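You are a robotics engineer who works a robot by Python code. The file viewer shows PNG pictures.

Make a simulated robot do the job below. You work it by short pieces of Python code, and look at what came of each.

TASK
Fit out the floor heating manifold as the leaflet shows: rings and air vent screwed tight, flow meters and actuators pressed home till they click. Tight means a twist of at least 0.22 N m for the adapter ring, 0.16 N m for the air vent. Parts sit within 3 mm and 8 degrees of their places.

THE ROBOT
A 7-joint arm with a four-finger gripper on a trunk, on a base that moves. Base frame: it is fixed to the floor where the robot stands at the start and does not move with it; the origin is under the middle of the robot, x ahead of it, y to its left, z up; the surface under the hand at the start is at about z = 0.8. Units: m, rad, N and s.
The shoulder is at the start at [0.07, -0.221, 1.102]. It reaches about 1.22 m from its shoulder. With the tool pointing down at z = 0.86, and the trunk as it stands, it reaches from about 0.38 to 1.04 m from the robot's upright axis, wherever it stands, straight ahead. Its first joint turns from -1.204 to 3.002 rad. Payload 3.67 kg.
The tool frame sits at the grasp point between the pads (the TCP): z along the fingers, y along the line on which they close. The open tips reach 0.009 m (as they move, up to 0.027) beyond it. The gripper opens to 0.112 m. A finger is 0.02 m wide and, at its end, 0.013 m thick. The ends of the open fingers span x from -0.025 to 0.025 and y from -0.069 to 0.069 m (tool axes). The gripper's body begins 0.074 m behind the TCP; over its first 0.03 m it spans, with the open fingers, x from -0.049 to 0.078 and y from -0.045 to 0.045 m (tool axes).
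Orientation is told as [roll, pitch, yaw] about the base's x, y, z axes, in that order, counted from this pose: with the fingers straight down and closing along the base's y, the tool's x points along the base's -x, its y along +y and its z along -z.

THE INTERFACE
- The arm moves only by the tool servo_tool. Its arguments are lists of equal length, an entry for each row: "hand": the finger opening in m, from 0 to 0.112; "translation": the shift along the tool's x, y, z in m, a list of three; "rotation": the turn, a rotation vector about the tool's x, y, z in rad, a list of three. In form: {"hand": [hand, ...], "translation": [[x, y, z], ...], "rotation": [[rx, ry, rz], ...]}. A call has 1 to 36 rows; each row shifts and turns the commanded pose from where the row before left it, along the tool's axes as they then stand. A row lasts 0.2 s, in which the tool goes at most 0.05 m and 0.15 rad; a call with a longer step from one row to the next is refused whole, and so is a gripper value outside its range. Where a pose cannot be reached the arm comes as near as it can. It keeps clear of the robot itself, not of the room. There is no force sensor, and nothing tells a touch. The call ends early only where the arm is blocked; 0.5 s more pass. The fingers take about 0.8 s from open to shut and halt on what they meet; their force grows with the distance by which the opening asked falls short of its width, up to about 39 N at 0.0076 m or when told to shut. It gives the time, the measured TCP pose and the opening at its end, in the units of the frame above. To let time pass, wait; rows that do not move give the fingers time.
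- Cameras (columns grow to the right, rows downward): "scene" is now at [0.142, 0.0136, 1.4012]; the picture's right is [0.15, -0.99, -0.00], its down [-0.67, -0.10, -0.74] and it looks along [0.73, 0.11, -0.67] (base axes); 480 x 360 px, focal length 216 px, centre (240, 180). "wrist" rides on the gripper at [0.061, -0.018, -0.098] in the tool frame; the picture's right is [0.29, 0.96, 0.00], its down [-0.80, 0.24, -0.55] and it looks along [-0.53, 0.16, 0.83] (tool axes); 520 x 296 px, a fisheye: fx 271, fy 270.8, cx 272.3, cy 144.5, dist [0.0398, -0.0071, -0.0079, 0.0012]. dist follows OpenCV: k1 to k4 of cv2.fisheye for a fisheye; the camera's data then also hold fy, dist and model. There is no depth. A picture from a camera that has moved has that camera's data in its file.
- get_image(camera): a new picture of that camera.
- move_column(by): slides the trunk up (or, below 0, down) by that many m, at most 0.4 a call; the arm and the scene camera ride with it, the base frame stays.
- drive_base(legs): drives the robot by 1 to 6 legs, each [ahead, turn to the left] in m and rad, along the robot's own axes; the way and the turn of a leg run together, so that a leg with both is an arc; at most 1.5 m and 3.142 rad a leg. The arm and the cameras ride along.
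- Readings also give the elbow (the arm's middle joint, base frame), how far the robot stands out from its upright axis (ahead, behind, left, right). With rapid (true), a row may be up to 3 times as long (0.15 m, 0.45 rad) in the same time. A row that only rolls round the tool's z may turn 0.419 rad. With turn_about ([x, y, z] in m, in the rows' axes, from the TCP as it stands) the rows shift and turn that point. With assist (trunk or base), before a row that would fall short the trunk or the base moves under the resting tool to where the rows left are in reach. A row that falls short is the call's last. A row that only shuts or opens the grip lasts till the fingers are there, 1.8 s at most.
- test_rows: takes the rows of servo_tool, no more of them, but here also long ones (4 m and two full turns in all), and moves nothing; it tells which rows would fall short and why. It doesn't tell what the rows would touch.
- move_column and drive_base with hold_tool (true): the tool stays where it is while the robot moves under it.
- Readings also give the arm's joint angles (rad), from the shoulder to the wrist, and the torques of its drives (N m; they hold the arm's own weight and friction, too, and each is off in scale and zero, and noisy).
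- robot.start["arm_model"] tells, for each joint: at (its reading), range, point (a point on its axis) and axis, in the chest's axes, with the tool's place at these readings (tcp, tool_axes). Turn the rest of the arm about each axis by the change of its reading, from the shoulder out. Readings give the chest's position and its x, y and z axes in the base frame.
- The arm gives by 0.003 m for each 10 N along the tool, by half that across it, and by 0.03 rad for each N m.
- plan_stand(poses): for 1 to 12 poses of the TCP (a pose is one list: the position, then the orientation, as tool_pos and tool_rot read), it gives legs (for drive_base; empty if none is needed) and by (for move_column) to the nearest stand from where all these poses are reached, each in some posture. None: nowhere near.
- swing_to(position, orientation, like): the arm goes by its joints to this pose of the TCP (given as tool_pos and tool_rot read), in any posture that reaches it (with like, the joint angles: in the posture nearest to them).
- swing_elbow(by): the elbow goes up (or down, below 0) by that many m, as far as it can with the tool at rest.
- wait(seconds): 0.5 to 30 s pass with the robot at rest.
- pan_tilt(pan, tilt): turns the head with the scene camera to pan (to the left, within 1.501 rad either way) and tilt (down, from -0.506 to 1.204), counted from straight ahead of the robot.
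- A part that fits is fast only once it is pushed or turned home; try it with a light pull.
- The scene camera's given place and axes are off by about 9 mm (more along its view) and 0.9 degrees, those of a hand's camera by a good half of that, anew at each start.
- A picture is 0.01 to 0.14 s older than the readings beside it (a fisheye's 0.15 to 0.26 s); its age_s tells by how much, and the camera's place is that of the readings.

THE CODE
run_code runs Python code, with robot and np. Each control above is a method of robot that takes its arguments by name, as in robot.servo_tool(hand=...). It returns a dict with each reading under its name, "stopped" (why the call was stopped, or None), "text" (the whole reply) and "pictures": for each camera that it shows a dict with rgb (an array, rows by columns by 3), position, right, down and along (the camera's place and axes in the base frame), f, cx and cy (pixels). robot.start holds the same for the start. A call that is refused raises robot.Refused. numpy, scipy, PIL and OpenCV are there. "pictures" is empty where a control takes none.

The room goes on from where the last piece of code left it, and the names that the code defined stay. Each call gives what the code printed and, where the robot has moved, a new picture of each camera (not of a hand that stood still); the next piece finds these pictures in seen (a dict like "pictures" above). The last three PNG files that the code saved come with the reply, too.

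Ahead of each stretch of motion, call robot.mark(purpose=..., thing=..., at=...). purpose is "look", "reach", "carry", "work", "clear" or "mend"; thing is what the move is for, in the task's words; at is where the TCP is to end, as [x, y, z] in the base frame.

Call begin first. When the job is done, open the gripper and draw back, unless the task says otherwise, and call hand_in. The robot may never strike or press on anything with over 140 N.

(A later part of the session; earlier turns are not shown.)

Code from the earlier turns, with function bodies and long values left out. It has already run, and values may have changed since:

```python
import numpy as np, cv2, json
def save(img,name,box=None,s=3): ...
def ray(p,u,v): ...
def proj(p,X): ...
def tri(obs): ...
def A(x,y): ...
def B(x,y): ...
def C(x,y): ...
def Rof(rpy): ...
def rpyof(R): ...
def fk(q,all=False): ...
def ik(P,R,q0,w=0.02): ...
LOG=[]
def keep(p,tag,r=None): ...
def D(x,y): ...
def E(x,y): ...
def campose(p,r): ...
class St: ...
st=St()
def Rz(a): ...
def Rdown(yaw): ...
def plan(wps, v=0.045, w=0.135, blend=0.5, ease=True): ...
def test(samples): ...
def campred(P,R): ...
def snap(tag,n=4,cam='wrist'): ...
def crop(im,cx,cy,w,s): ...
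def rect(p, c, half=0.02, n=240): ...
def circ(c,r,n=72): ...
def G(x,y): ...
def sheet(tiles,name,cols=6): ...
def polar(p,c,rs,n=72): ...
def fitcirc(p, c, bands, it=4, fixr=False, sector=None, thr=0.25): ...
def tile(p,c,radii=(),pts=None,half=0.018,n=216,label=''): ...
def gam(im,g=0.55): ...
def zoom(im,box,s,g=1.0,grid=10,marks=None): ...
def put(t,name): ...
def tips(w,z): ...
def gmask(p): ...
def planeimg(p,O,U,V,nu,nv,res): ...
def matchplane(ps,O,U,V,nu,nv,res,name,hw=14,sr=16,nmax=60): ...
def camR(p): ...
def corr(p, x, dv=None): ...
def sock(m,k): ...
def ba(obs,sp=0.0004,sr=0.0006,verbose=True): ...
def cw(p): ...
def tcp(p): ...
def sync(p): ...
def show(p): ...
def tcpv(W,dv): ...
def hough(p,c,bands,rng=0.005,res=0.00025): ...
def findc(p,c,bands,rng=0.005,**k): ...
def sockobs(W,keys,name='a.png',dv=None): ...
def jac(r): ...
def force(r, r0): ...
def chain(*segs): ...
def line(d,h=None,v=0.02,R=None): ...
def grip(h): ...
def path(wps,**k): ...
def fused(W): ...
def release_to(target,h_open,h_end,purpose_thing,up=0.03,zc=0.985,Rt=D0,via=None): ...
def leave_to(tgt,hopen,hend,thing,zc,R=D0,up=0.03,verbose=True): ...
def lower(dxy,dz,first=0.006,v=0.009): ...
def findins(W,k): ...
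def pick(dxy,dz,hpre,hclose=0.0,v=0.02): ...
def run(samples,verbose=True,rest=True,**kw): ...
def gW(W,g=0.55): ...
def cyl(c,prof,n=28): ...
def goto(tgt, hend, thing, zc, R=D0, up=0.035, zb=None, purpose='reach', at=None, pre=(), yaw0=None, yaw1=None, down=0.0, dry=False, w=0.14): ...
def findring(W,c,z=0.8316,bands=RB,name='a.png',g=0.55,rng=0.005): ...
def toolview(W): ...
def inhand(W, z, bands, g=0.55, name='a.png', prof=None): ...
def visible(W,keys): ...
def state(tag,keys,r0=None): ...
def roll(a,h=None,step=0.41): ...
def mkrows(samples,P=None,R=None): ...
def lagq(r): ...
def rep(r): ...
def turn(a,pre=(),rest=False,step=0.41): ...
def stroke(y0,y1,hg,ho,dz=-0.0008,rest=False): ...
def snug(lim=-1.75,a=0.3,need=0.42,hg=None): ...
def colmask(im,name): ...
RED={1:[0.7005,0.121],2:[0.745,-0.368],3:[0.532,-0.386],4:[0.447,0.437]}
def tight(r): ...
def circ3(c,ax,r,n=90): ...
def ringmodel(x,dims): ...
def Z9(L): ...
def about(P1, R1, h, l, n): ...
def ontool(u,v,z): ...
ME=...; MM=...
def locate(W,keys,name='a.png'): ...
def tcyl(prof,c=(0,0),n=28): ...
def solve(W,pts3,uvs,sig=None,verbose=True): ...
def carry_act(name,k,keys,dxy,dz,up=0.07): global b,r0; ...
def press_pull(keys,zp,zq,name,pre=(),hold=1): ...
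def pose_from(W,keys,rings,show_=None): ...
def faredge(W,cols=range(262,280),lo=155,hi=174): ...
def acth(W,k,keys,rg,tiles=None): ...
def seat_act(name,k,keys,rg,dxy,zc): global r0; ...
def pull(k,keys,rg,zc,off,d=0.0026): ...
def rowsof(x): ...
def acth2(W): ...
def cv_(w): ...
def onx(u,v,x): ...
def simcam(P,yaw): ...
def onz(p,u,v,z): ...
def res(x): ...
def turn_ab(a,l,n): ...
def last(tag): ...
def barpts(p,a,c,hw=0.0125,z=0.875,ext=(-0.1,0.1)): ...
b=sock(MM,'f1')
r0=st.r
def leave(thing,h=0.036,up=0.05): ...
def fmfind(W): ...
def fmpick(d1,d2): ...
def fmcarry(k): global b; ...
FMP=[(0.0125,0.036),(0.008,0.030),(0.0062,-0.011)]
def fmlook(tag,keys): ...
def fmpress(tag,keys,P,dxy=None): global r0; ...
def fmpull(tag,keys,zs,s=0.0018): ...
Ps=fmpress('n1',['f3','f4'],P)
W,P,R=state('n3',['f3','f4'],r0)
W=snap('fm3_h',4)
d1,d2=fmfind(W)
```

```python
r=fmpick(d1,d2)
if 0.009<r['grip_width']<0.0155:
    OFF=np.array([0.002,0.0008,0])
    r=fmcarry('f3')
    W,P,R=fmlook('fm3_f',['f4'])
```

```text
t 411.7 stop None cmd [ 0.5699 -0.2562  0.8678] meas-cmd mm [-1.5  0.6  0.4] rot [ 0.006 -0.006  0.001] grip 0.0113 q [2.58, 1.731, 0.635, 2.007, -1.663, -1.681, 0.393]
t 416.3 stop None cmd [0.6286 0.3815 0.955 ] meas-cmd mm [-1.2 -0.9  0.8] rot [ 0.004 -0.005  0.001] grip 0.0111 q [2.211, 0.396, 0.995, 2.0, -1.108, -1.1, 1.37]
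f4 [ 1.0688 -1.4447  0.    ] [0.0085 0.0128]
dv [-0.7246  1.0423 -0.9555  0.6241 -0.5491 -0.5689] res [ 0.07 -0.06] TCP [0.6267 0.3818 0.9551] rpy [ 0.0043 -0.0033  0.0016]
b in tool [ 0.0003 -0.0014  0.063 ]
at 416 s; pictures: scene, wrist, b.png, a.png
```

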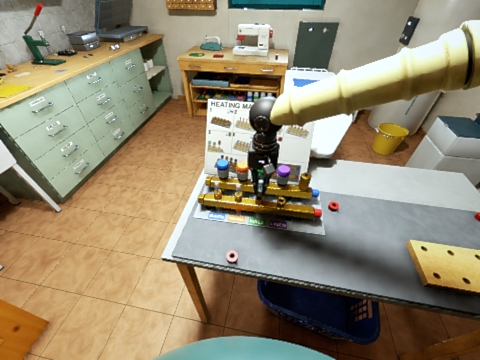

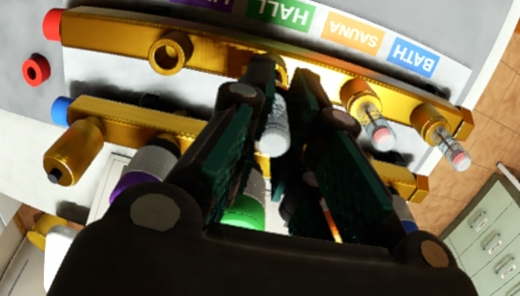

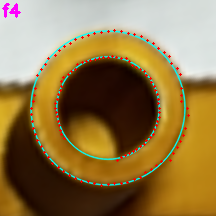

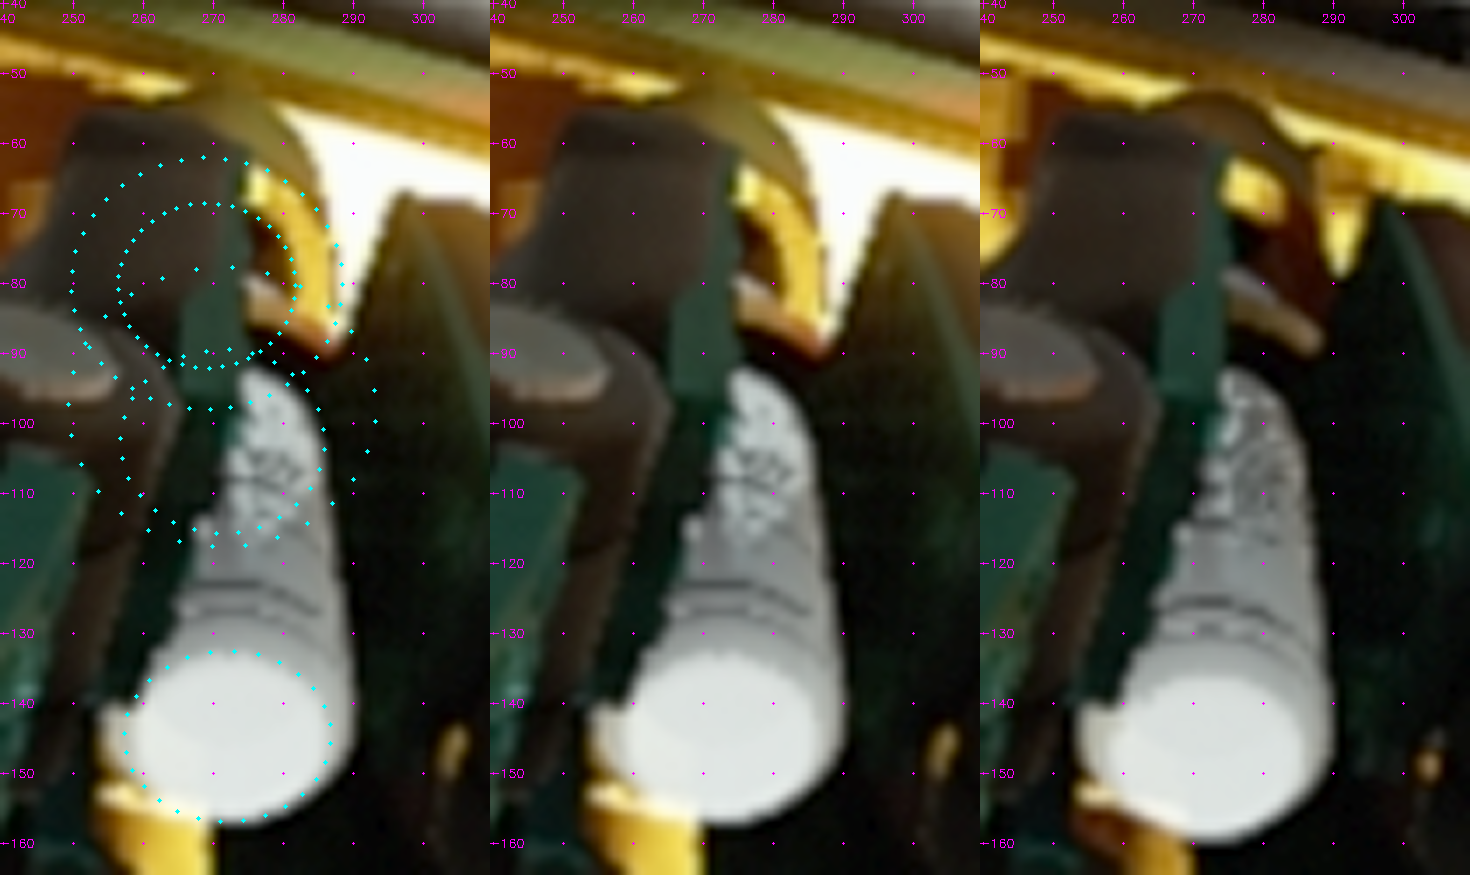

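```python
Ps=fmpress('o1',['f4'],P,dxy=[-0.001,-0.0016])
if Ps is not None and 0.9252<Ps[2]<0.9288:
    Pp=fmpull('o2',['f4'],Ps[2],s=0.0022)
    sheet([zoom(last(t)['rgb'],(240,50,310,165),7,0.7) for t in ['n2','o1','o2']],'a.png',3)
```

```text
in the socket [-3.  -1.8 -1. ] [-0.001   0.0007  0.0023]
t 418.5 stop None cmd [0.6276 0.3799 0.9185] meas-cmd mm [-0.1  0.1  9. ] rot [ 0.005 -0.008  0.001] grip 0.0103 q [2.183, 0.382, 0.963, 2.011, -1.155, -1.052, 1.396]
o1 TCP [0.626  0.3806 0.9263] b-P mm [  0.6   0.1 -34.1] z-cmd mm 7.8 tq [24.52, -5.05, 12.54, -2.36, 0.61, 0.23, -0.22] [ -0.8   0.7 -17.8]
t 420.0 stop None cmd [0.6276 0.3799 0.9285] meas-cmd mm [-0.1  0.1 -1. ] rot [ 0.005 -0.006  0.001] grip 0.0103 q [2.183, 0.386, 0.969, 2.012, -1.155, -1.058, 1.398]
o2 TCP [0.626  0.3806 0.9266] b-P mm [  0.6   0.1 -34.4] z-cmd mm -1.9 tq [34.66, 0.46, 22.56, -4.29, 1.19, -0.69, -0.2] [-5.1 -2.2  5.5]
at 420 s; pictures: scene, wrist, a.png
```

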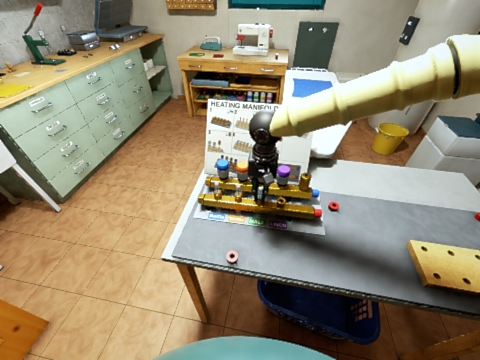

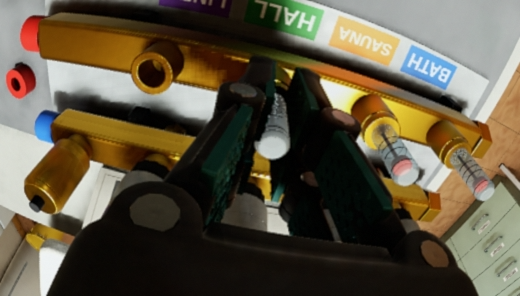

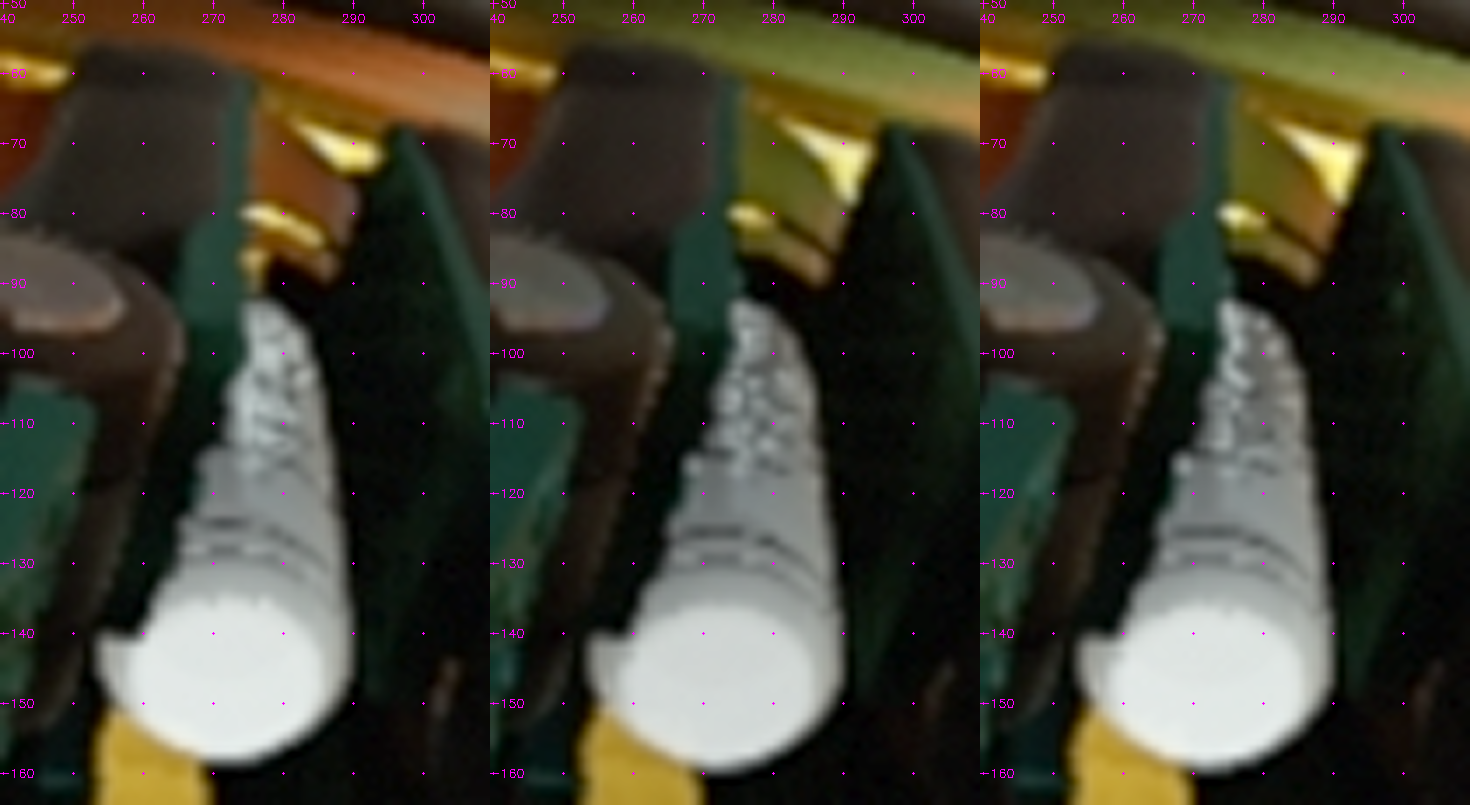

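```python
leave("flow meter")
r=goto([0.5692,-0.3262,0.895],0.04,"flow meter",0.985,up=0.05,zb=0.95,yaw1=0.0,down=0.03,at=[0.569,-0.326,0.868])
W=snap('fm4_h',4)
d1,d2=fmfind(W)
```

```text
t 426.0 stop None cmd [ 0.5692 -0.3262  0.895 ] meas-cmd mm [-0.4  0.9 -1.1] rot [-0.002 -0.003 -0.003] grip 0.0401 q [2.557, 1.758, 0.754, 1.908, -1.677, -1.772, 0.264]
flange [  2.2324   1.985  -56.6992] [0.0119] top [  1.9985   1.9244 -15.6992] [0.0058] P [ 0.5684 -0.3256  0.8947]
at 426 s; pictures: scene, wrist, a.png
```

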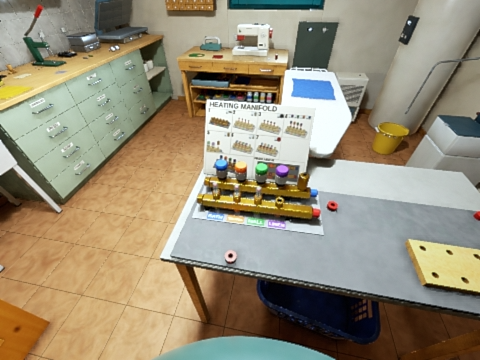

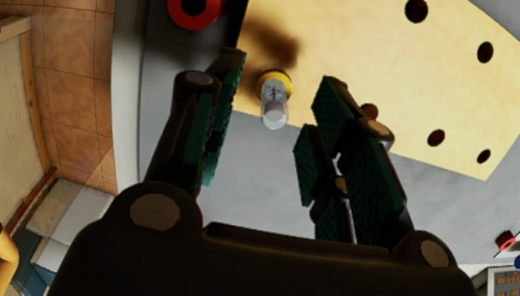

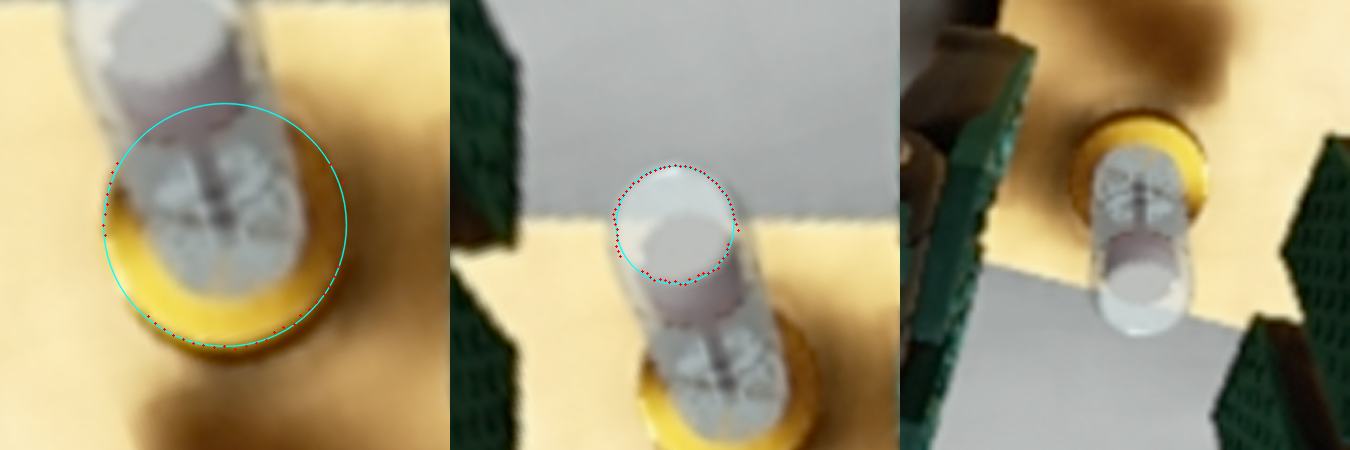

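```python
r=fmpick(d1-[0.0003,0,0],d2-[0.0003,0,0])
if 0.009<r['grip_width']<0.0155:
    OFF=np.array([0.0015,0.0,0])
    r=fmcarry('f4')
    W=snap('fm4_f',6)
    p,P,R=fused(W);print(P,R.T@(b-P))
    mk=np.vstack([proj(p,cyl(b,[(0.0127,0.8921),(0.0083,0.8921)],40)),tcyl(FMP)])
    put(np.hstack([zoom(W['rgb'],(240,40,310,165),7,0.7,marks=mk),zoom(W['rgb'],(240,40,310,165),7,0.7),zoom(last('fm2_f')['rgb'],(240,40,310,165),7,0.7)]),'a.png')
```

```text
t 428.0 stop None cmd [ 0.5705 -0.3242  0.8678] meas-cmd mm [-0.8 -1.2 -0.5] rot [-0.    -0.002 -0.004] grip 0.0106 q [2.532, 1.763, 0.723, 1.897, -1.691, -1.719, 0.253]
t 432.2 stop None cmd [0.6296 0.3107 0.955 ] meas-cmd mm [-1.9 -1.   0.3] rot [-0.002 -0.002 -0.004] grip 0.0106 q [2.218, 0.541, 0.974, 2.07, -1.162, -1.145, 1.326]
[0.6286 0.3097 0.9553] [0.0007 0.0011 0.0631]
at 432 s; pictures: scene, wrist, a.png
```

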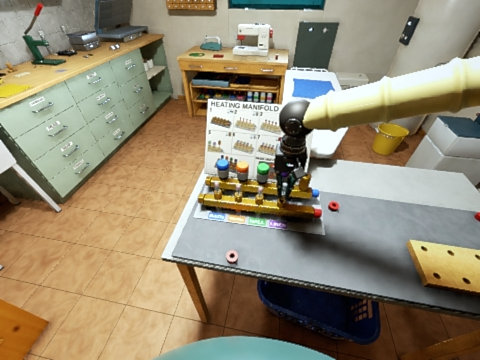

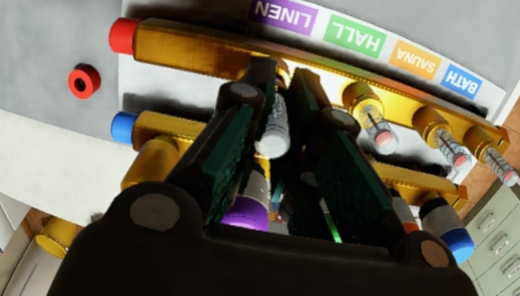

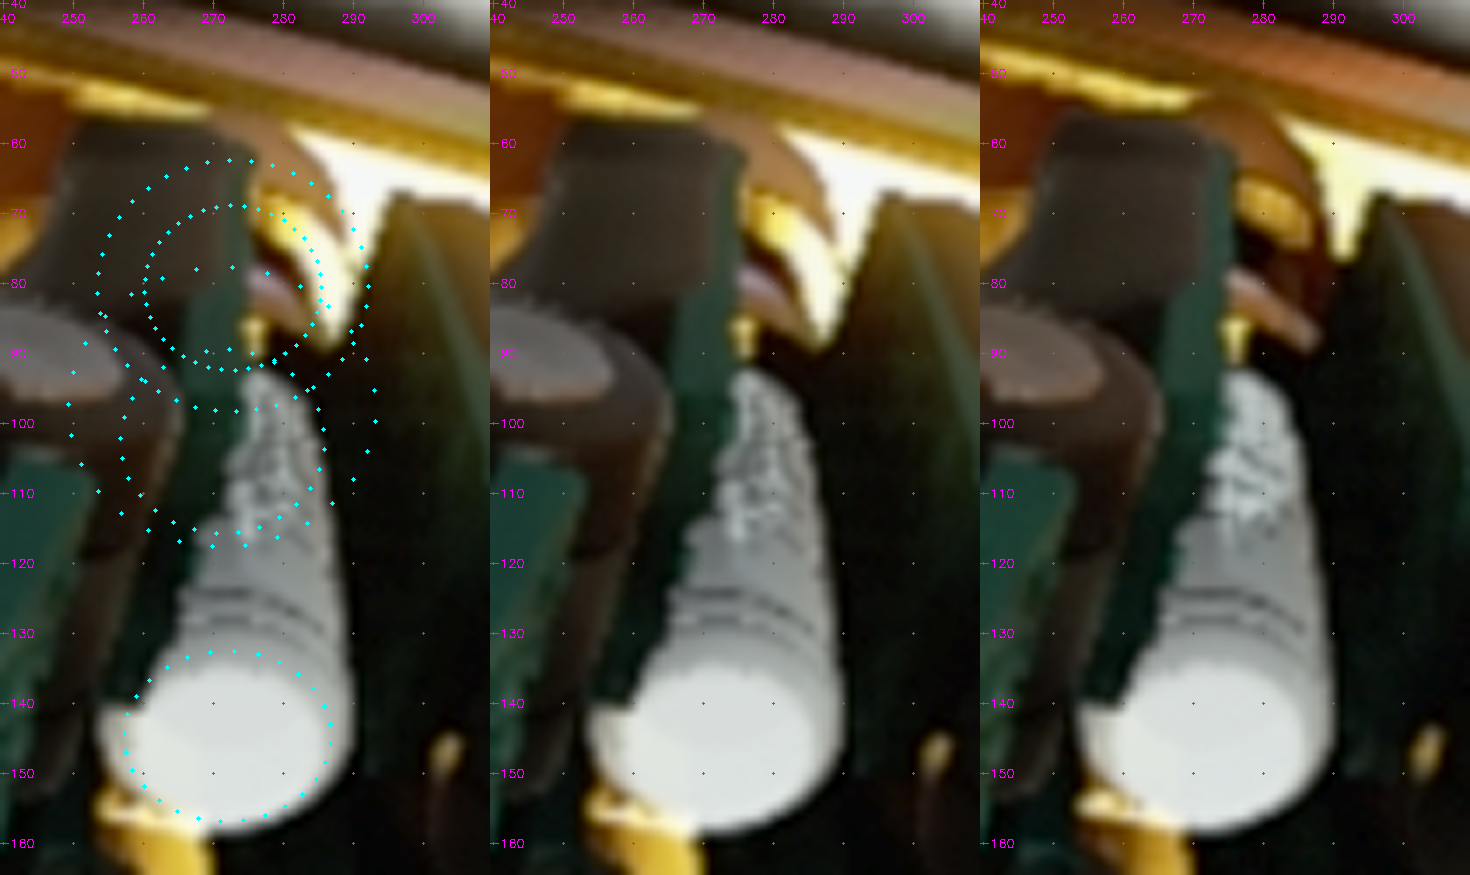

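```python
def match(pa,ca,pb,cb,half=0.012,n=120,sr=20):
    # shift (m) of what pb shows at cb, against what pa shows at ca
    k=n/2/half
    A=rect(pa,ca,half,n).astype(np.float32);B=rect(pb,cb,half+sr/k,n+2*sr).astype(np.float32)
    m=cv2.matchTemplate(B,A,cv2.TM_CCOEFF_NORMED);j,i=np.unravel_index(m.argmax(),m.shape)
    di=dj=0
    if 0<i<m.shape[1]-1: di=0.5*(m[j,i-1]-m[j,i+1])/(m[j,i-1]-2*m[j,i]+m[j,i+1])
    if 0<j<m.shape[0]-1: dj=0.5*(m[j-1,i]-m[j+1,i])/(m[j-1,i]-2*m[j,i]+m[j+1,i])
    return np.array([-(j+dj-sr)/k,-(i+di-sr)/k,0]),m.max(),A,B
ref=last('fm3_f');pa=corr(ref,ME,ref['dv']);pb=corr(W,ME)
X=[];U=[];ts=[]
for ka,kb in [('f2','f3'),('f1','f2')]:
    for z,half in [(0.894,0.015),(0.935,0.009)]:
        ca=np.r_[sock(MM,ka)[:2],z];cb=np.r_[sock(MM,kb)[:2],z]
        d,q,A,B=match(pa,ca,pb,cb,half);print(kb,z,d*1000,q)
        X.append(cb);U.append(proj(pb,cb+d)[0]);ts+=[cv2.resize(A,(240,240)).astype(np.uint8),cv2.resize(B[20:-20,20:-20],(240,240)).astype(np.uint8)]
sheet(ts,'b.png',4)
P,R=solve(W,X,U,[0.4]*4);print('b in tool',R.T@(b-P))
p=corr(W,ME,W['dv'])
mk=np.vstack([proj(p,cyl(b,[(0.0127,0.8921),(0.0083,0.8921)],40))])
put(zoom(W['rgb'],(240,40,310,110),10,0.7,marks=mk),'a.png')
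```

```text
f3 0.894 [ 2.5704 -0.6191  0.    ] 0.87546396
f3 0.935 [ 2.5599 -0.4031  0.    ] 0.9934214
f2 0.894 [ 2.6083 -0.339   0.    ] 0.94513875
f2 0.935 [2.7591 0.0843 0.    ] 0.6180183
dv [-2.0661  1.1248 -0.6212 -0.9322  0.881   0.2855] res [ 0.08 -0.04 -0.11 -0.    0.15 -0.    0.07 -0.16] TCP [0.6264 0.3097 0.9548] rpy [-0.0008 -0.0011 -0.0025]
b in tool [-0.0016  0.0011  0.0627]
at 432 s; pictures: b.png, a.png
```

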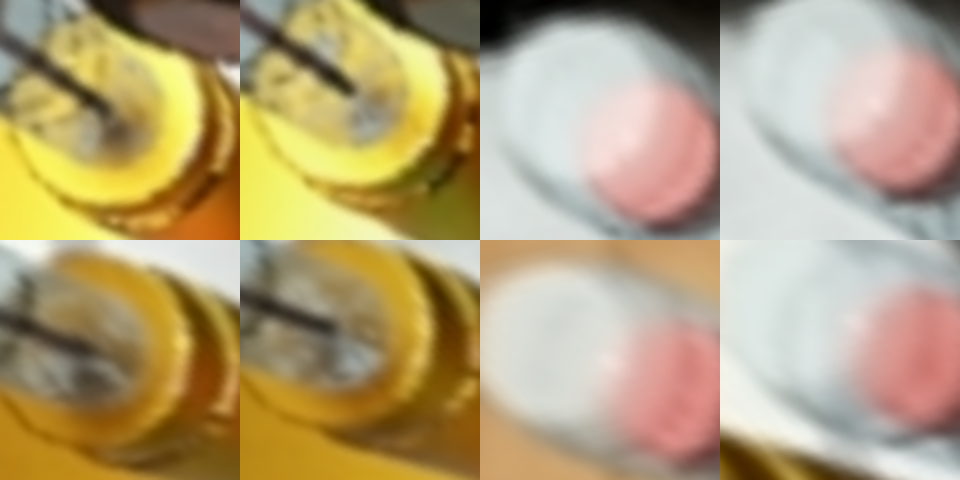

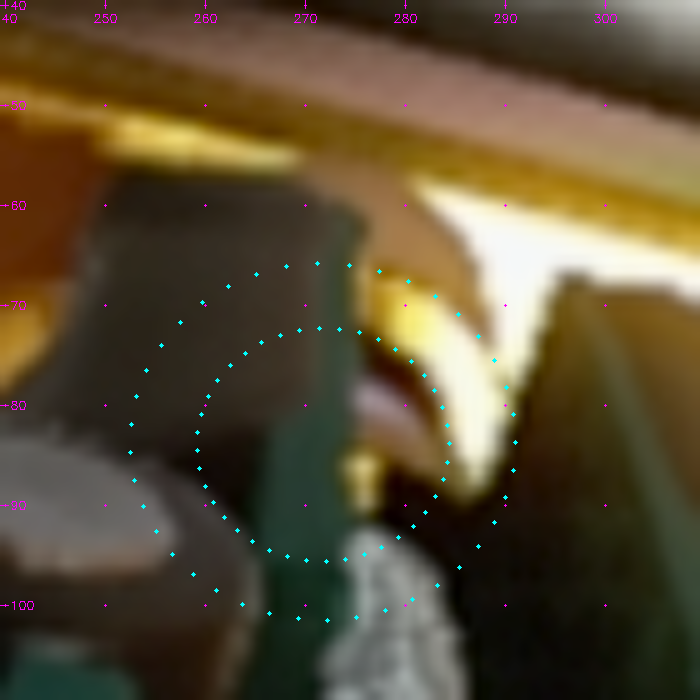

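```python
_state=state
def mpose(W,ref,pairs,feats=((0.894,0.015),(0.935,0.009))):
    pa=corr(ref,ME,ref['dv']);pb=corr(W,ME);X=[];U=[];sg=[]
    for ka,kb in pairs:
        for z,half in feats:
            ca=np.r_[sock(MM,ka)[:2],z];cb=np.r_[sock(MM,kb)[:2],z]
            d,q,A,B=match(pa,ca,pb,cb,half,sr=30)
            if q>0.7: X.append(cb);U.append(proj(pb,cb+d)[0]);sg.append(0.3 if q>0.9 else 0.6)
    return solve(W,X,U,sg,verbose=True)
def state(tag,keys,r0=None):
    if keys!='m': return _state(tag,keys,r0)
    W=snap(tag,3);P,R=mpose(W,last('o1'),[('f2','f3'),('f1','f2')])
    print(tag,'TCP',P,'b-P mm',np.round((b-P)*1000,1),'z-cmd mm',round((P[2]-st.P[2])*1000,1),'' if r0 is None else force(st.r,r0)[0]);return W,P,R
Ps=fmpress('p1','m',P,dxy=[0.0012,0.0008])
if Ps is not None and 0.9252<Ps[2]<0.9288:
    Pp=fmpull('p2','m',Ps[2],s=0.0022)
    sheet([zoom(last(t)['rgb'],(240,50,310,165),7,0.7) for t in ['n2','p1','p2']],'a.png',3)
```

```text
in the socket [-1.  1.  2.] [-0.002  -0.0011  0.0005]
t 434.4 stop None cmd [0.6308 0.3115 0.9185] meas-cmd mm [-1.1 -1.7  7.7] rot [-0.004 -0.004 -0.006] grip 0.0106 q [2.187, 0.524, 0.948, 2.07, -1.203, -1.107, 1.346]
dv [-1.3807  0.9103 -0.8718  0.513  -0.5559 -0.7384] res [ 0.15 -0.03 -0.08  0.05  0.13  0.02 -0.08 -0.12] TCP [0.6278 0.3112 0.9264] rpy [-0.0039 -0.002  -0.0036]
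p1 TCP [0.6278 0.3112 0.9264] b-P mm [  0.3  -0.5 -34.2] z-cmd mm 7.9 [ -2.    7.2 -15.4]
t 435.9 stop None cmd [0.6308 0.3115 0.9286] meas-cmd mm [-1.  -1.7 -2.4] rot [-0.004 -0.003 -0.006] grip 0.0106 q [2.183, 0.529, 0.956, 2.072, -1.206, -1.114, 1.349]
dv [-1.2796  0.9714 -0.8946  0.4123 -0.4909 -0.691 ] res [ 0.22 -0.05 -0.13  0.02  0.21 -0.   -0.04 -0.09] TCP [0.6279 0.3112 0.9264] rpy [-0.0041 -0.0007 -0.0038]
p2 TCP [0.6279 0.3112 0.9264] b-P mm [  0.2  -0.5 -34.2] z-cmd mm -2.2 [-2.9  5.1  7.6]
at 436 s; pictures: scene, wrist, a.png
```

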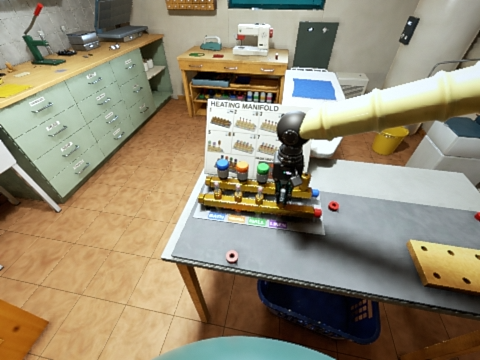

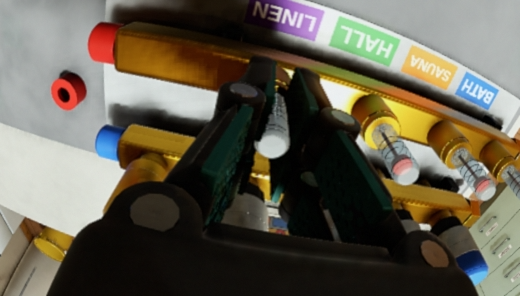

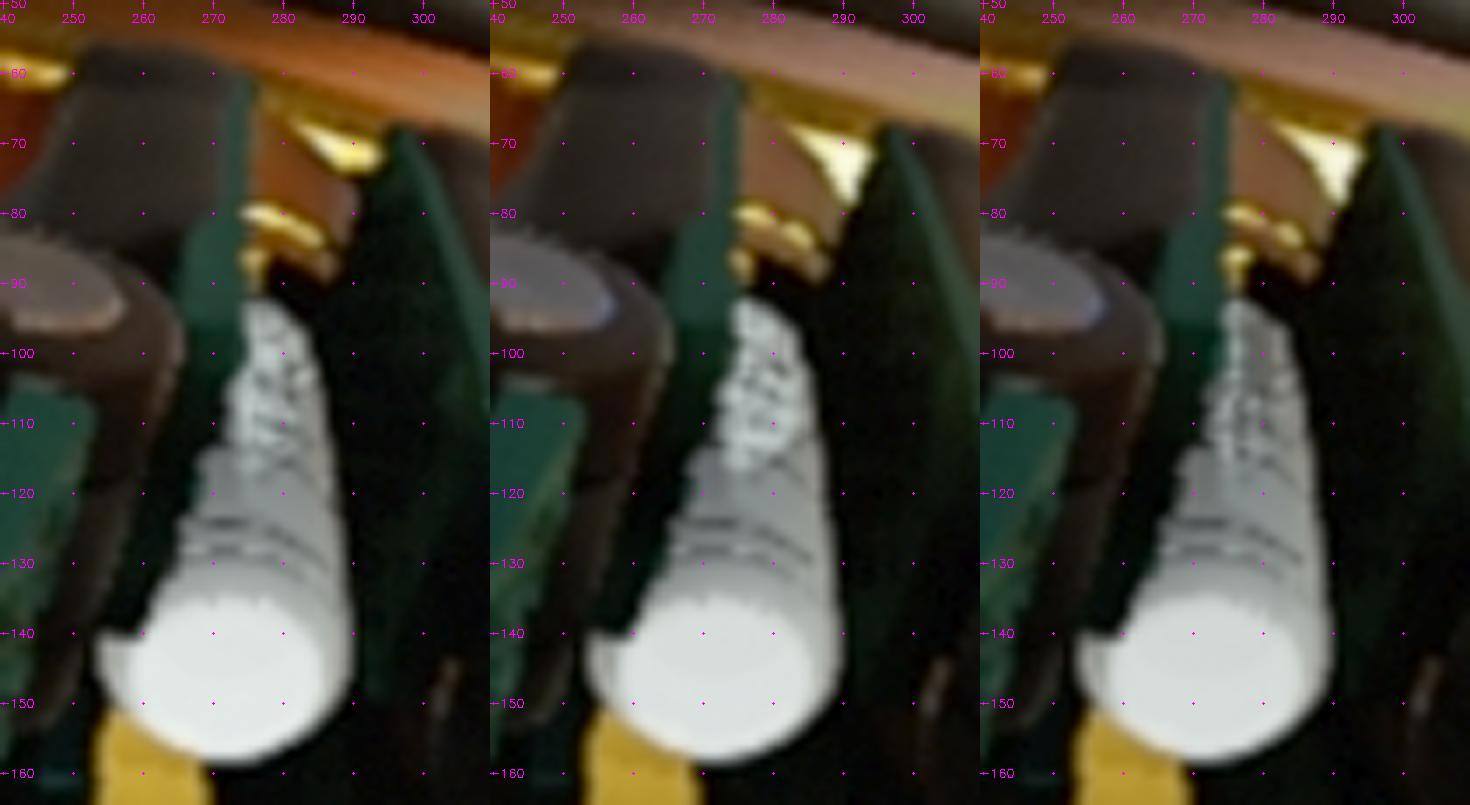

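```python
W=last('p2');p=corr(W,ME,W['dv'])
put(zoom(W['rgb'],(30,10,190,180),6,0.8),'a.png')
for tag in ['p2','fm4_f','o1','fm3_f']:
    w=last(tag);p=corr(gW(w,0.8),ME,w['dv'])
    cc,R_,pts=findc(p,[*RED[1],0.829],[(0.0085,0.0015,1),(0.0165,0.0015,0)],rng=0.006);print(tag,cc,R_)
p=corr(W,ME,W['dv'])
for u,v in [(96,140),(100,152),(88,45)]: print([onz(p,u,v,z) for z in (0.85,0.86)])
print([w['tag'] for w in LOG])
```

```text
p2 [0.6987 0.1229 0.829 ] [0.0077 0.0167]
fm4_f [0.6985 0.123  0.829 ] [0.0076 0.0165]
o1 [0.6986 0.1232 0.829 ] [0.0076 0.0167]
fm3_f [0.6985 0.1235 0.829 ] [0.0075 0.0166]
[array([0.7246, 0.173 , 0.85  ]), array([0.7159, 0.1796, 0.86  ])]
[array([0.7377, 0.1761, 0.85  ]), array([0.7283, 0.1825, 0.86  ])]
[array([0.6361, 0.1692, 0.85  ]), array([0.6323, 0.176 , 0.86  ])]
['W0', 'W1', 'W2', 'W2', 'W3', 'W4', 'W5', 'W6', 'W7', 'W8', 'W9', 'W10', 'W11', 'W12', 'W13', 'W14', 'W14b', 'W14b', 'W15', 'W16', 'W17', 'W18', 'W19', 'W19b', 'W20', 'W21', 'W22', 'W23', 'W24', 'W25', 'W26', 'W26', 'W27', 'W28', 'W29', 'W30', 'W31', 'W32', 'W33', 'W34', 'W35', 'W36', 'W37', 'W38', 'W39', 'W40', 'W41', 'W42', 'W43', 'W44', 'W45', 'W46', 'W47', 'W48', 'W49', 'W50', 'W51', 'W52', 'W53', 'W54', 'W55', 'W56', 'W57', 'W58', 'W59', 'W60', 'W61', 'W62', 'W62', 'W63', 'W64', 'W64', 'W65', 'W65', 'W66', 'W67', 'x', 'W68', 'W70', 'W71', 'W72', 'W73', 'W74', 'W75', 'W76', 'W77', 'W78', 'Whb2', 'Wl', 'Wp', 'Wq', 'Wp', 'Wq', 'Wx', 'Wx', 'Wp', 'Wq', 'Wp', 'Wq', 's0', 's', 's', 's', 's', 's', 'W80', 'Whb3', 'Wl', 'press', 'pull', 'W81', 'Whb4', 'Wl', 'press', 'pull', 'pull', 'w', 'vent_h', 'vent_g', 'vent_g', 'vent_b5', 'vent_b5', 'v1', 'v2', 'v3', 'v3', 'v4', 'v5', 'fm1_h', 'fm1_g', 'fm1_g', 'fm1_f', 'm1', 'm2', 'm3', 'm4', 'm5', 'm6', 'm7', 'fm2_h', 'fm2_f', 'n1', 'n2', 'n3',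 'fm3_h', 'fm3_f', 'o1', 'o2', 'fm4_h', 'fm4_f', 'p1', 'p2']
at 436 s; pictures: a.png
```

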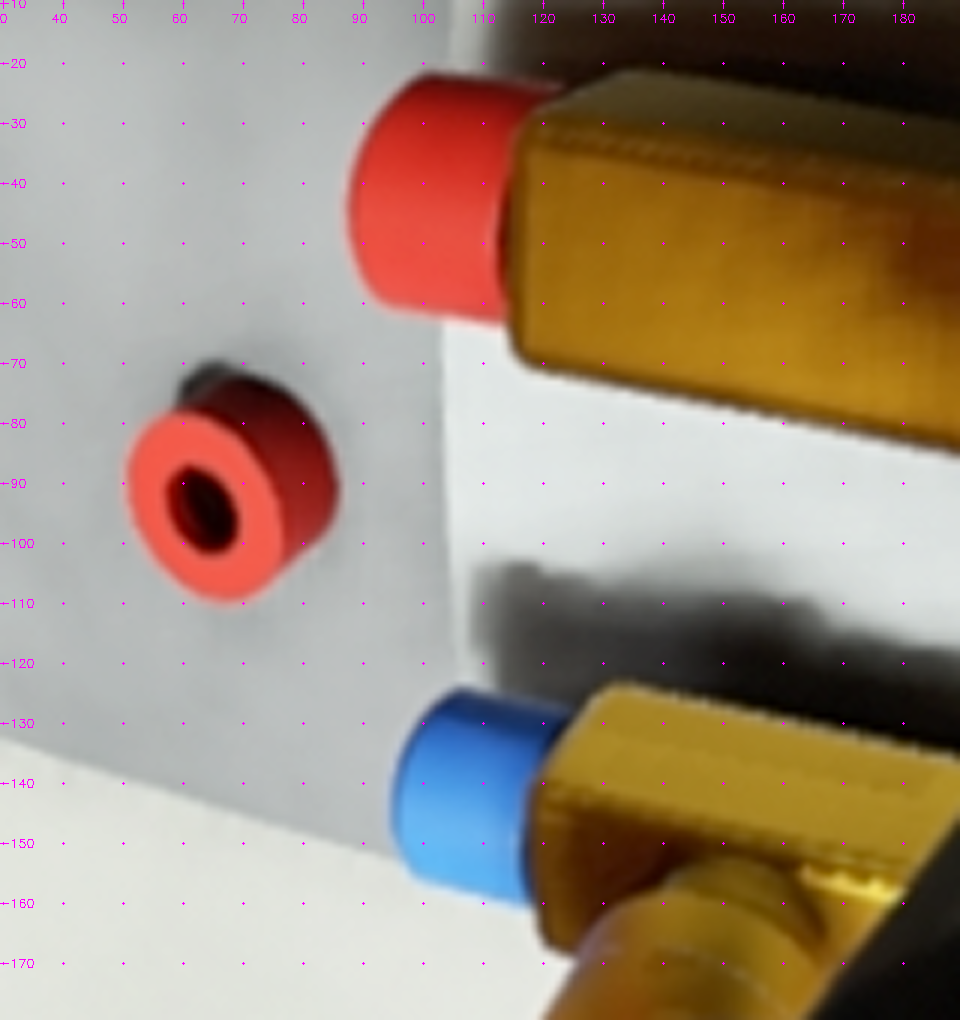

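```python
CB=[(0.0078,0.001,1),(0.0166,0.0012,0)]
def capfind(W,c):
    p,P,R=fused(gW(W,0.7))
    cc,R_,pts=findc(p,[c[0],c[1],0.829],CB,rng=0.006)
    print('cap',cc,(cc-P)*1000,R_,'P',P)
    sheet([tile(p,cc,R_,pts,half=0.026,n=600),cv2.resize(gam(W['rgb'],0.55)[30:150,210:330],(600,600),interpolation=cv2.INTER_CUBIC)],'a.png',2)
    return cc-P
leave("flow meter")
r=goto([0.7,0.123,0.870],0.046,"red cap",0.985,up=0.05,zb=0.978,yaw1=0.0,down=0.055,at=[0.6985,0.123,0.84])
W=snap('c1_h',4)
d=capfind(W,[0.6985,0.123])
```

```text
t 439.2 stop None cmd [0.7   0.123 0.87 ] meas-cmd mm [-0.5 -0.7  2.3] rot [ 0.003 -0.004  0.002] grip 0.0458 q [2.145, 0.824, 0.815, 1.991, -1.33, -1.143, 1.023]
cap [0.7005 0.1208 0.829 ] [  0.7986  -1.7168 -42.6436] [0.0079 0.0168] P [0.6997 0.1225 0.8716]
at 439 s; pictures: scene, wrist, a.png
```

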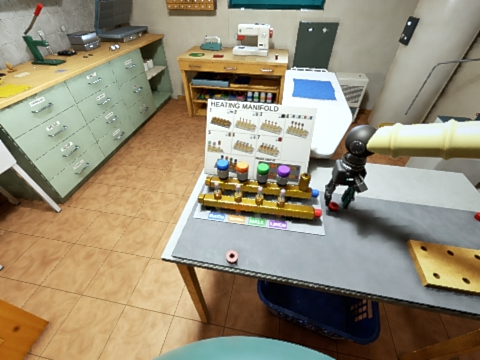

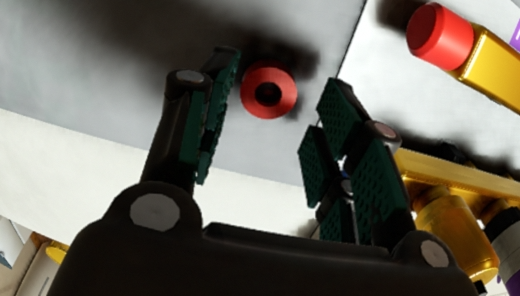

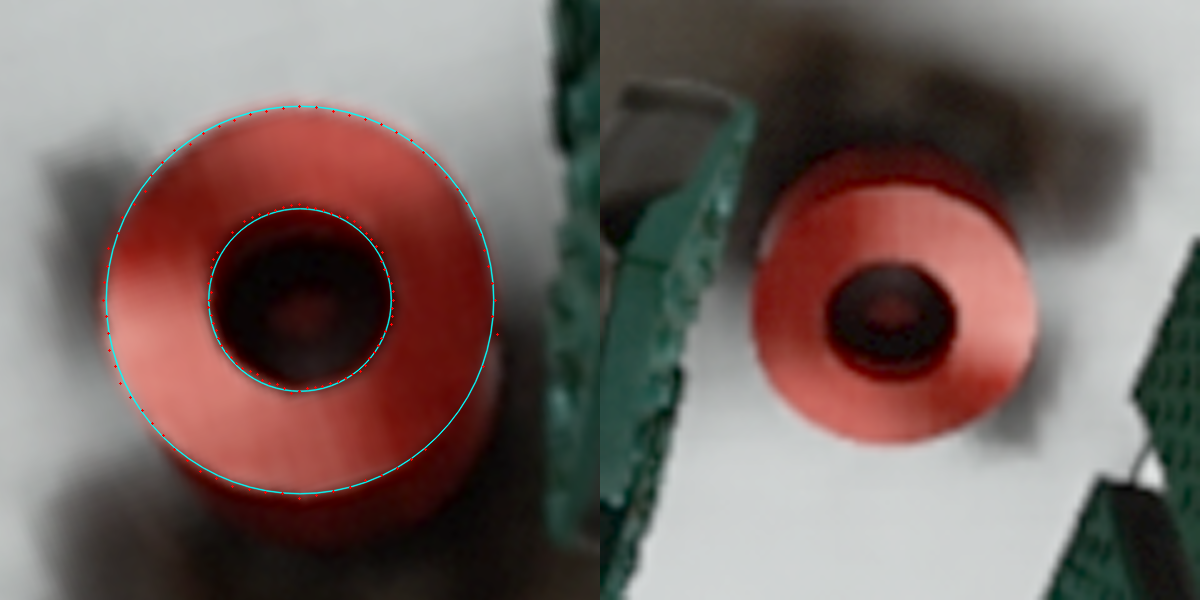

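```python
def cappick(d,hpre=0.044):
    dz=d[2]+0.0115
    robot.mark(purpose="reach",thing="red cap",at=(st.P+[d[0],d[1],dz]).tolist())
    return pick([d[0]-0.0004,d[1]],dz,hpre,0.026,v=0.016)
def capcarry(k,zc=0.97,up=0.06,zb=1.0,yaw1=0.0):
    global b
    b=sock(MM,k)
    return goto([b[0]+OFF[0],b[1]+OFF[1],0.977],0.026,"red cap",zc,up=up,zb=zb,yaw1=yaw1,down=0.012,purpose="carry",at=[b[0],b[1],0.915])
r=cappick(d)
if 0.029<r['grip_width']<0.035:
    OFF=np.array([0.0025,0.0005,0])
    r=capcarry('f4',zc=0.985,up=0.08,zb=1.003)
    W=snap('c1_f',6)
    c=inhand(W,0.0115,CB,g=0.6,name='a.png')
    P,R=mpose(W,last('fm4_f'),[('f3','f3'),('f2','f2')]);print('b in tool',R.T@(b+[0,0,0.045]-P))
```

```text
t 440.7 stop None cmd [0.7004 0.1213 0.8389] meas-cmd mm [-1.   0.5  1.3] rot [ 0.003  0.001 -0.   ] grip 0.0312 q [2.103, 0.815, 0.798, 1.99, -1.367, -1.103, 1.037]
t 443.0 stop None cmd [0.6306 0.3112 0.977 ] meas-cmd mm [-1.2  0.6  1.6] rot [ 0.    -0.003  0.001] grip 0.0312 q [2.243, 0.541, 0.991, 2.058, -1.129, -1.168, 1.309]
in hand [-0.0014  0.0002  0.0115] [0.0077 0.017 ]
dv [ 1.8929 -1.3206 -0.1053 -1.0989 -0.3642  0.2131] res [-0.14  0.15 -0.41  0.59  0.13 -0.07  0.01 -0.6 ] TCP [0.6284 0.3115 0.9776] rpy [ 0.0003 -0.0026  0.0016]
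b in tool [ 0.0005 -0.0008  0.0404]
at 443 s; pictures: scene, wrist, a.png
```

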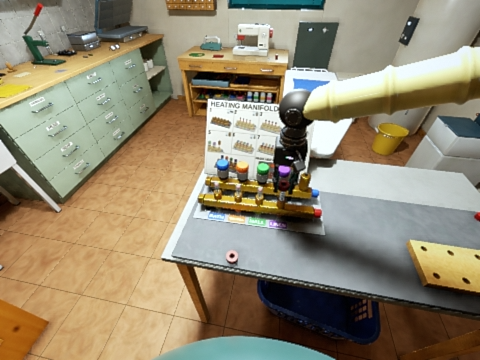

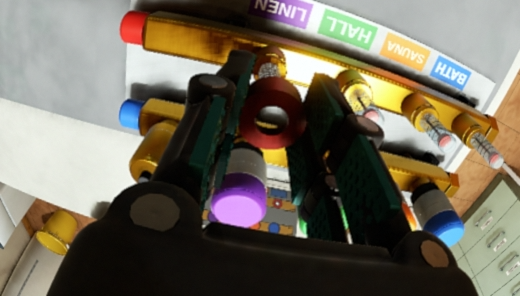

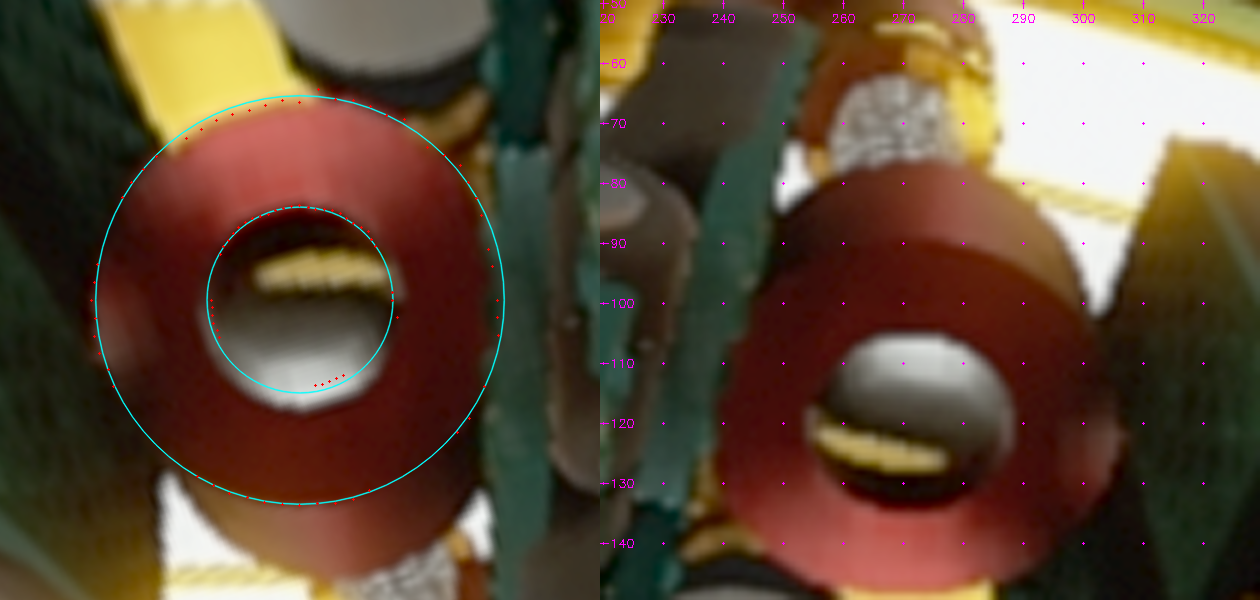

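```python
def caplook(W,P=None):
    c=inhand(W,0.0115,[(0.0082,0.001,0),(0.0166,0.0009,0)],g=0.5,name='a.png')
    p=corr(gW(W,0.7),ME,W['dv']) if 'dv' in W else fused(gW(W,0.7))[0]
    P,R=tcpv(W,W['dv']) if 'dv' in W else fused(W)[1:]
    c1,R1,pts=findc(p,[b[0],b[1],0.8965],[(0.0122,0.001,0),(0.0075,0.001,0)],rng=0.004,sector=[(180,95),(180,80)])
    print('flange',(c1-b)*1000,R1,'in tool',R.T@(c1-P))
    mk=np.vstack([proj(p,cyl(b,[(0.0123,0.8965),(0.0075,0.8965)],40)),tcyl([(0.0166,0.0305),(0.0166,0.0115),(0.0082,0.0115)],c[:2],36)])
    put(np.hstack([tile(p,c1,R1,pts,half=0.02,n=770),zoom(W['rgb'],(230,40,310,150),7,0.6,marks=mk)]),'c.png')
    return c,c1,P,R
c,c1,P,R=caplook(W)
```

```text
in hand [-0.0009  0.0004  0.0115] [0.0083 0.0168]
flange [ 0.3761 -0.9125  4.3555] [0.0125 0.0072] in tool [ 0.0002 -0.0017  0.0811]
at 443 s; pictures: a.png, c.png
```

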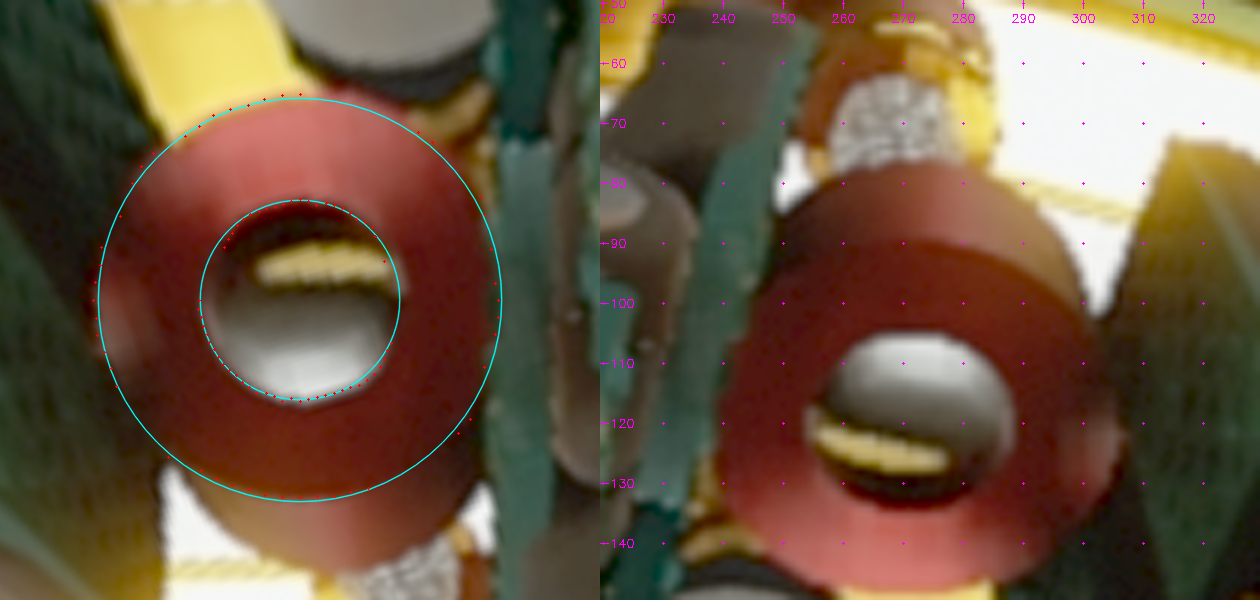

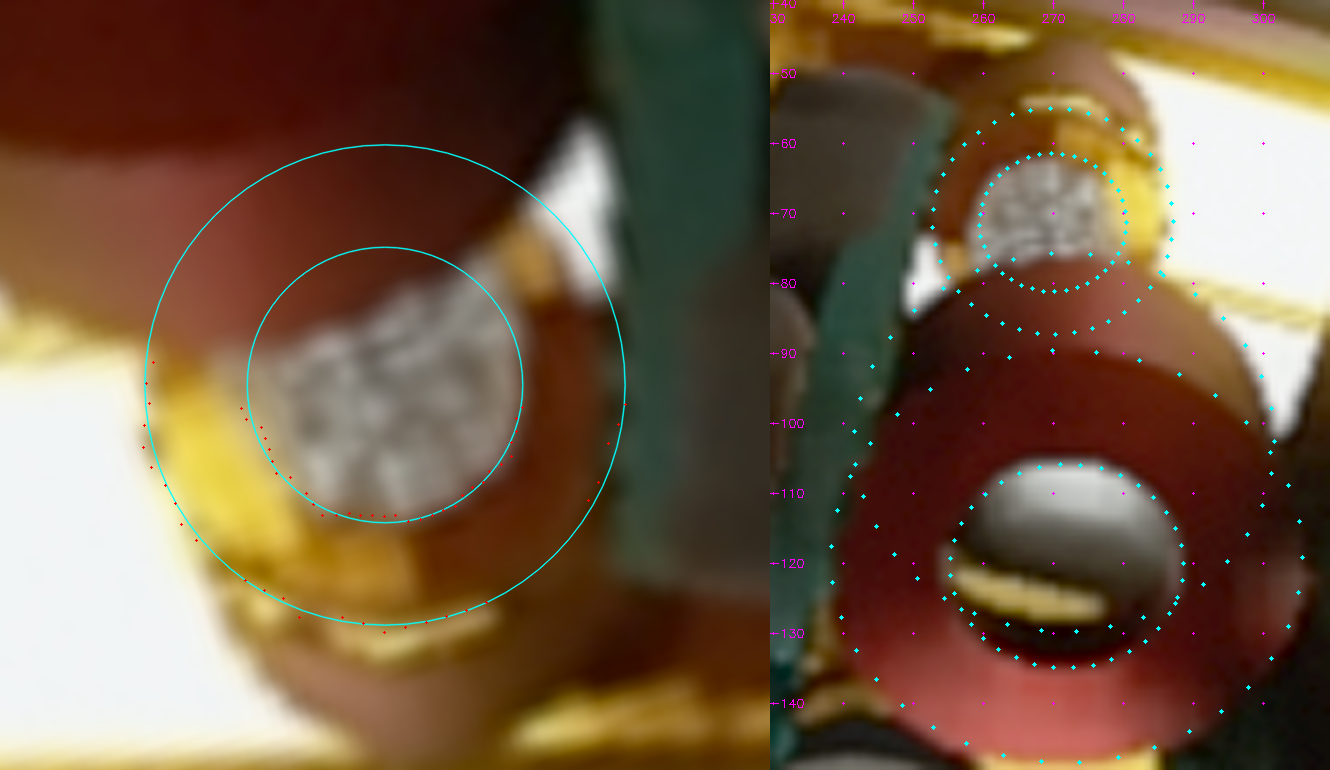

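```python
def capdown(dxy,stops=(0.946,0.921,0.911)):
    global r0
    r0=st.r;P0=st.P.copy();e0=r0['tool_pos'][2]-P0[2]
    robot.mark(purpose="carry",thing="red cap",at=[b[0],b[1],0.913])
    for i,z in enumerate(stops):
        if i==0: sm=plan([(P0+[dxy[0],dxy[1],-0.008],st.R,st.h),(np.r_[P0[:2]+dxy,z],st.R,st.h)],v=0.008,ease=False,blend=0)
        else: sm=chain(line([0,0,z-st.P[2]],v=0.009 if i<len(stops)-1 else 0.005))
        r=run(sm,rest=(i==len(stops)-1),verbose=False)
        F=force(r,r0)[0];e=(np.array(r['tool_pos'])-st.P)*1000;print(z,'F',F,'err',np.round(e,1),'grip',r['grip_width'])
        if F[2]<-6 or e[2]>e0*1000+3.2: return False
    return True
print(capdown(np.array([-0.0011,-0.0017])))
W=snap('c1_d',4)
P,R=mpose(W,last('p2'),[('f3','f3'),('f2','f2')]);print('b-P',b-P,'z-cmd',P[2]-st.P[2])
put(zoom(W['rgb'],(220,50,330,160),8,0.55,marks=tcyl([(0.0166,0.0305),(0.0166,0.0115),(0.0082,0.0115)],c[:2],36)),'a.png')
```

```text
0.946 F [-2.4 -0.3 -2.1] err [-0.6 -0.   1.2] grip 0.0312
0.921 F [-3.5  1.8 -1.8] err [-2.9  1.   2.6] grip 0.0312
0.911 F [-2.9 -1.6 -8.5] err [-0.9 -0.2  6.4] grip 0.0312
False
dv [-0.1773 -0.301  -0.5309 -1.6158  0.9617 -0.1372] res [ 0.61  0.13 -0.17 -0.12 -0.14 -0.03] TCP [0.6259 0.3108 0.9154] rpy [ 0.0009 -0.0062 -0.0004]
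b-P [ 0.0021 -0.0001 -0.0232] z-cmd 0.0043646703340063375
at 446 s; pictures: scene, wrist, a.png
```

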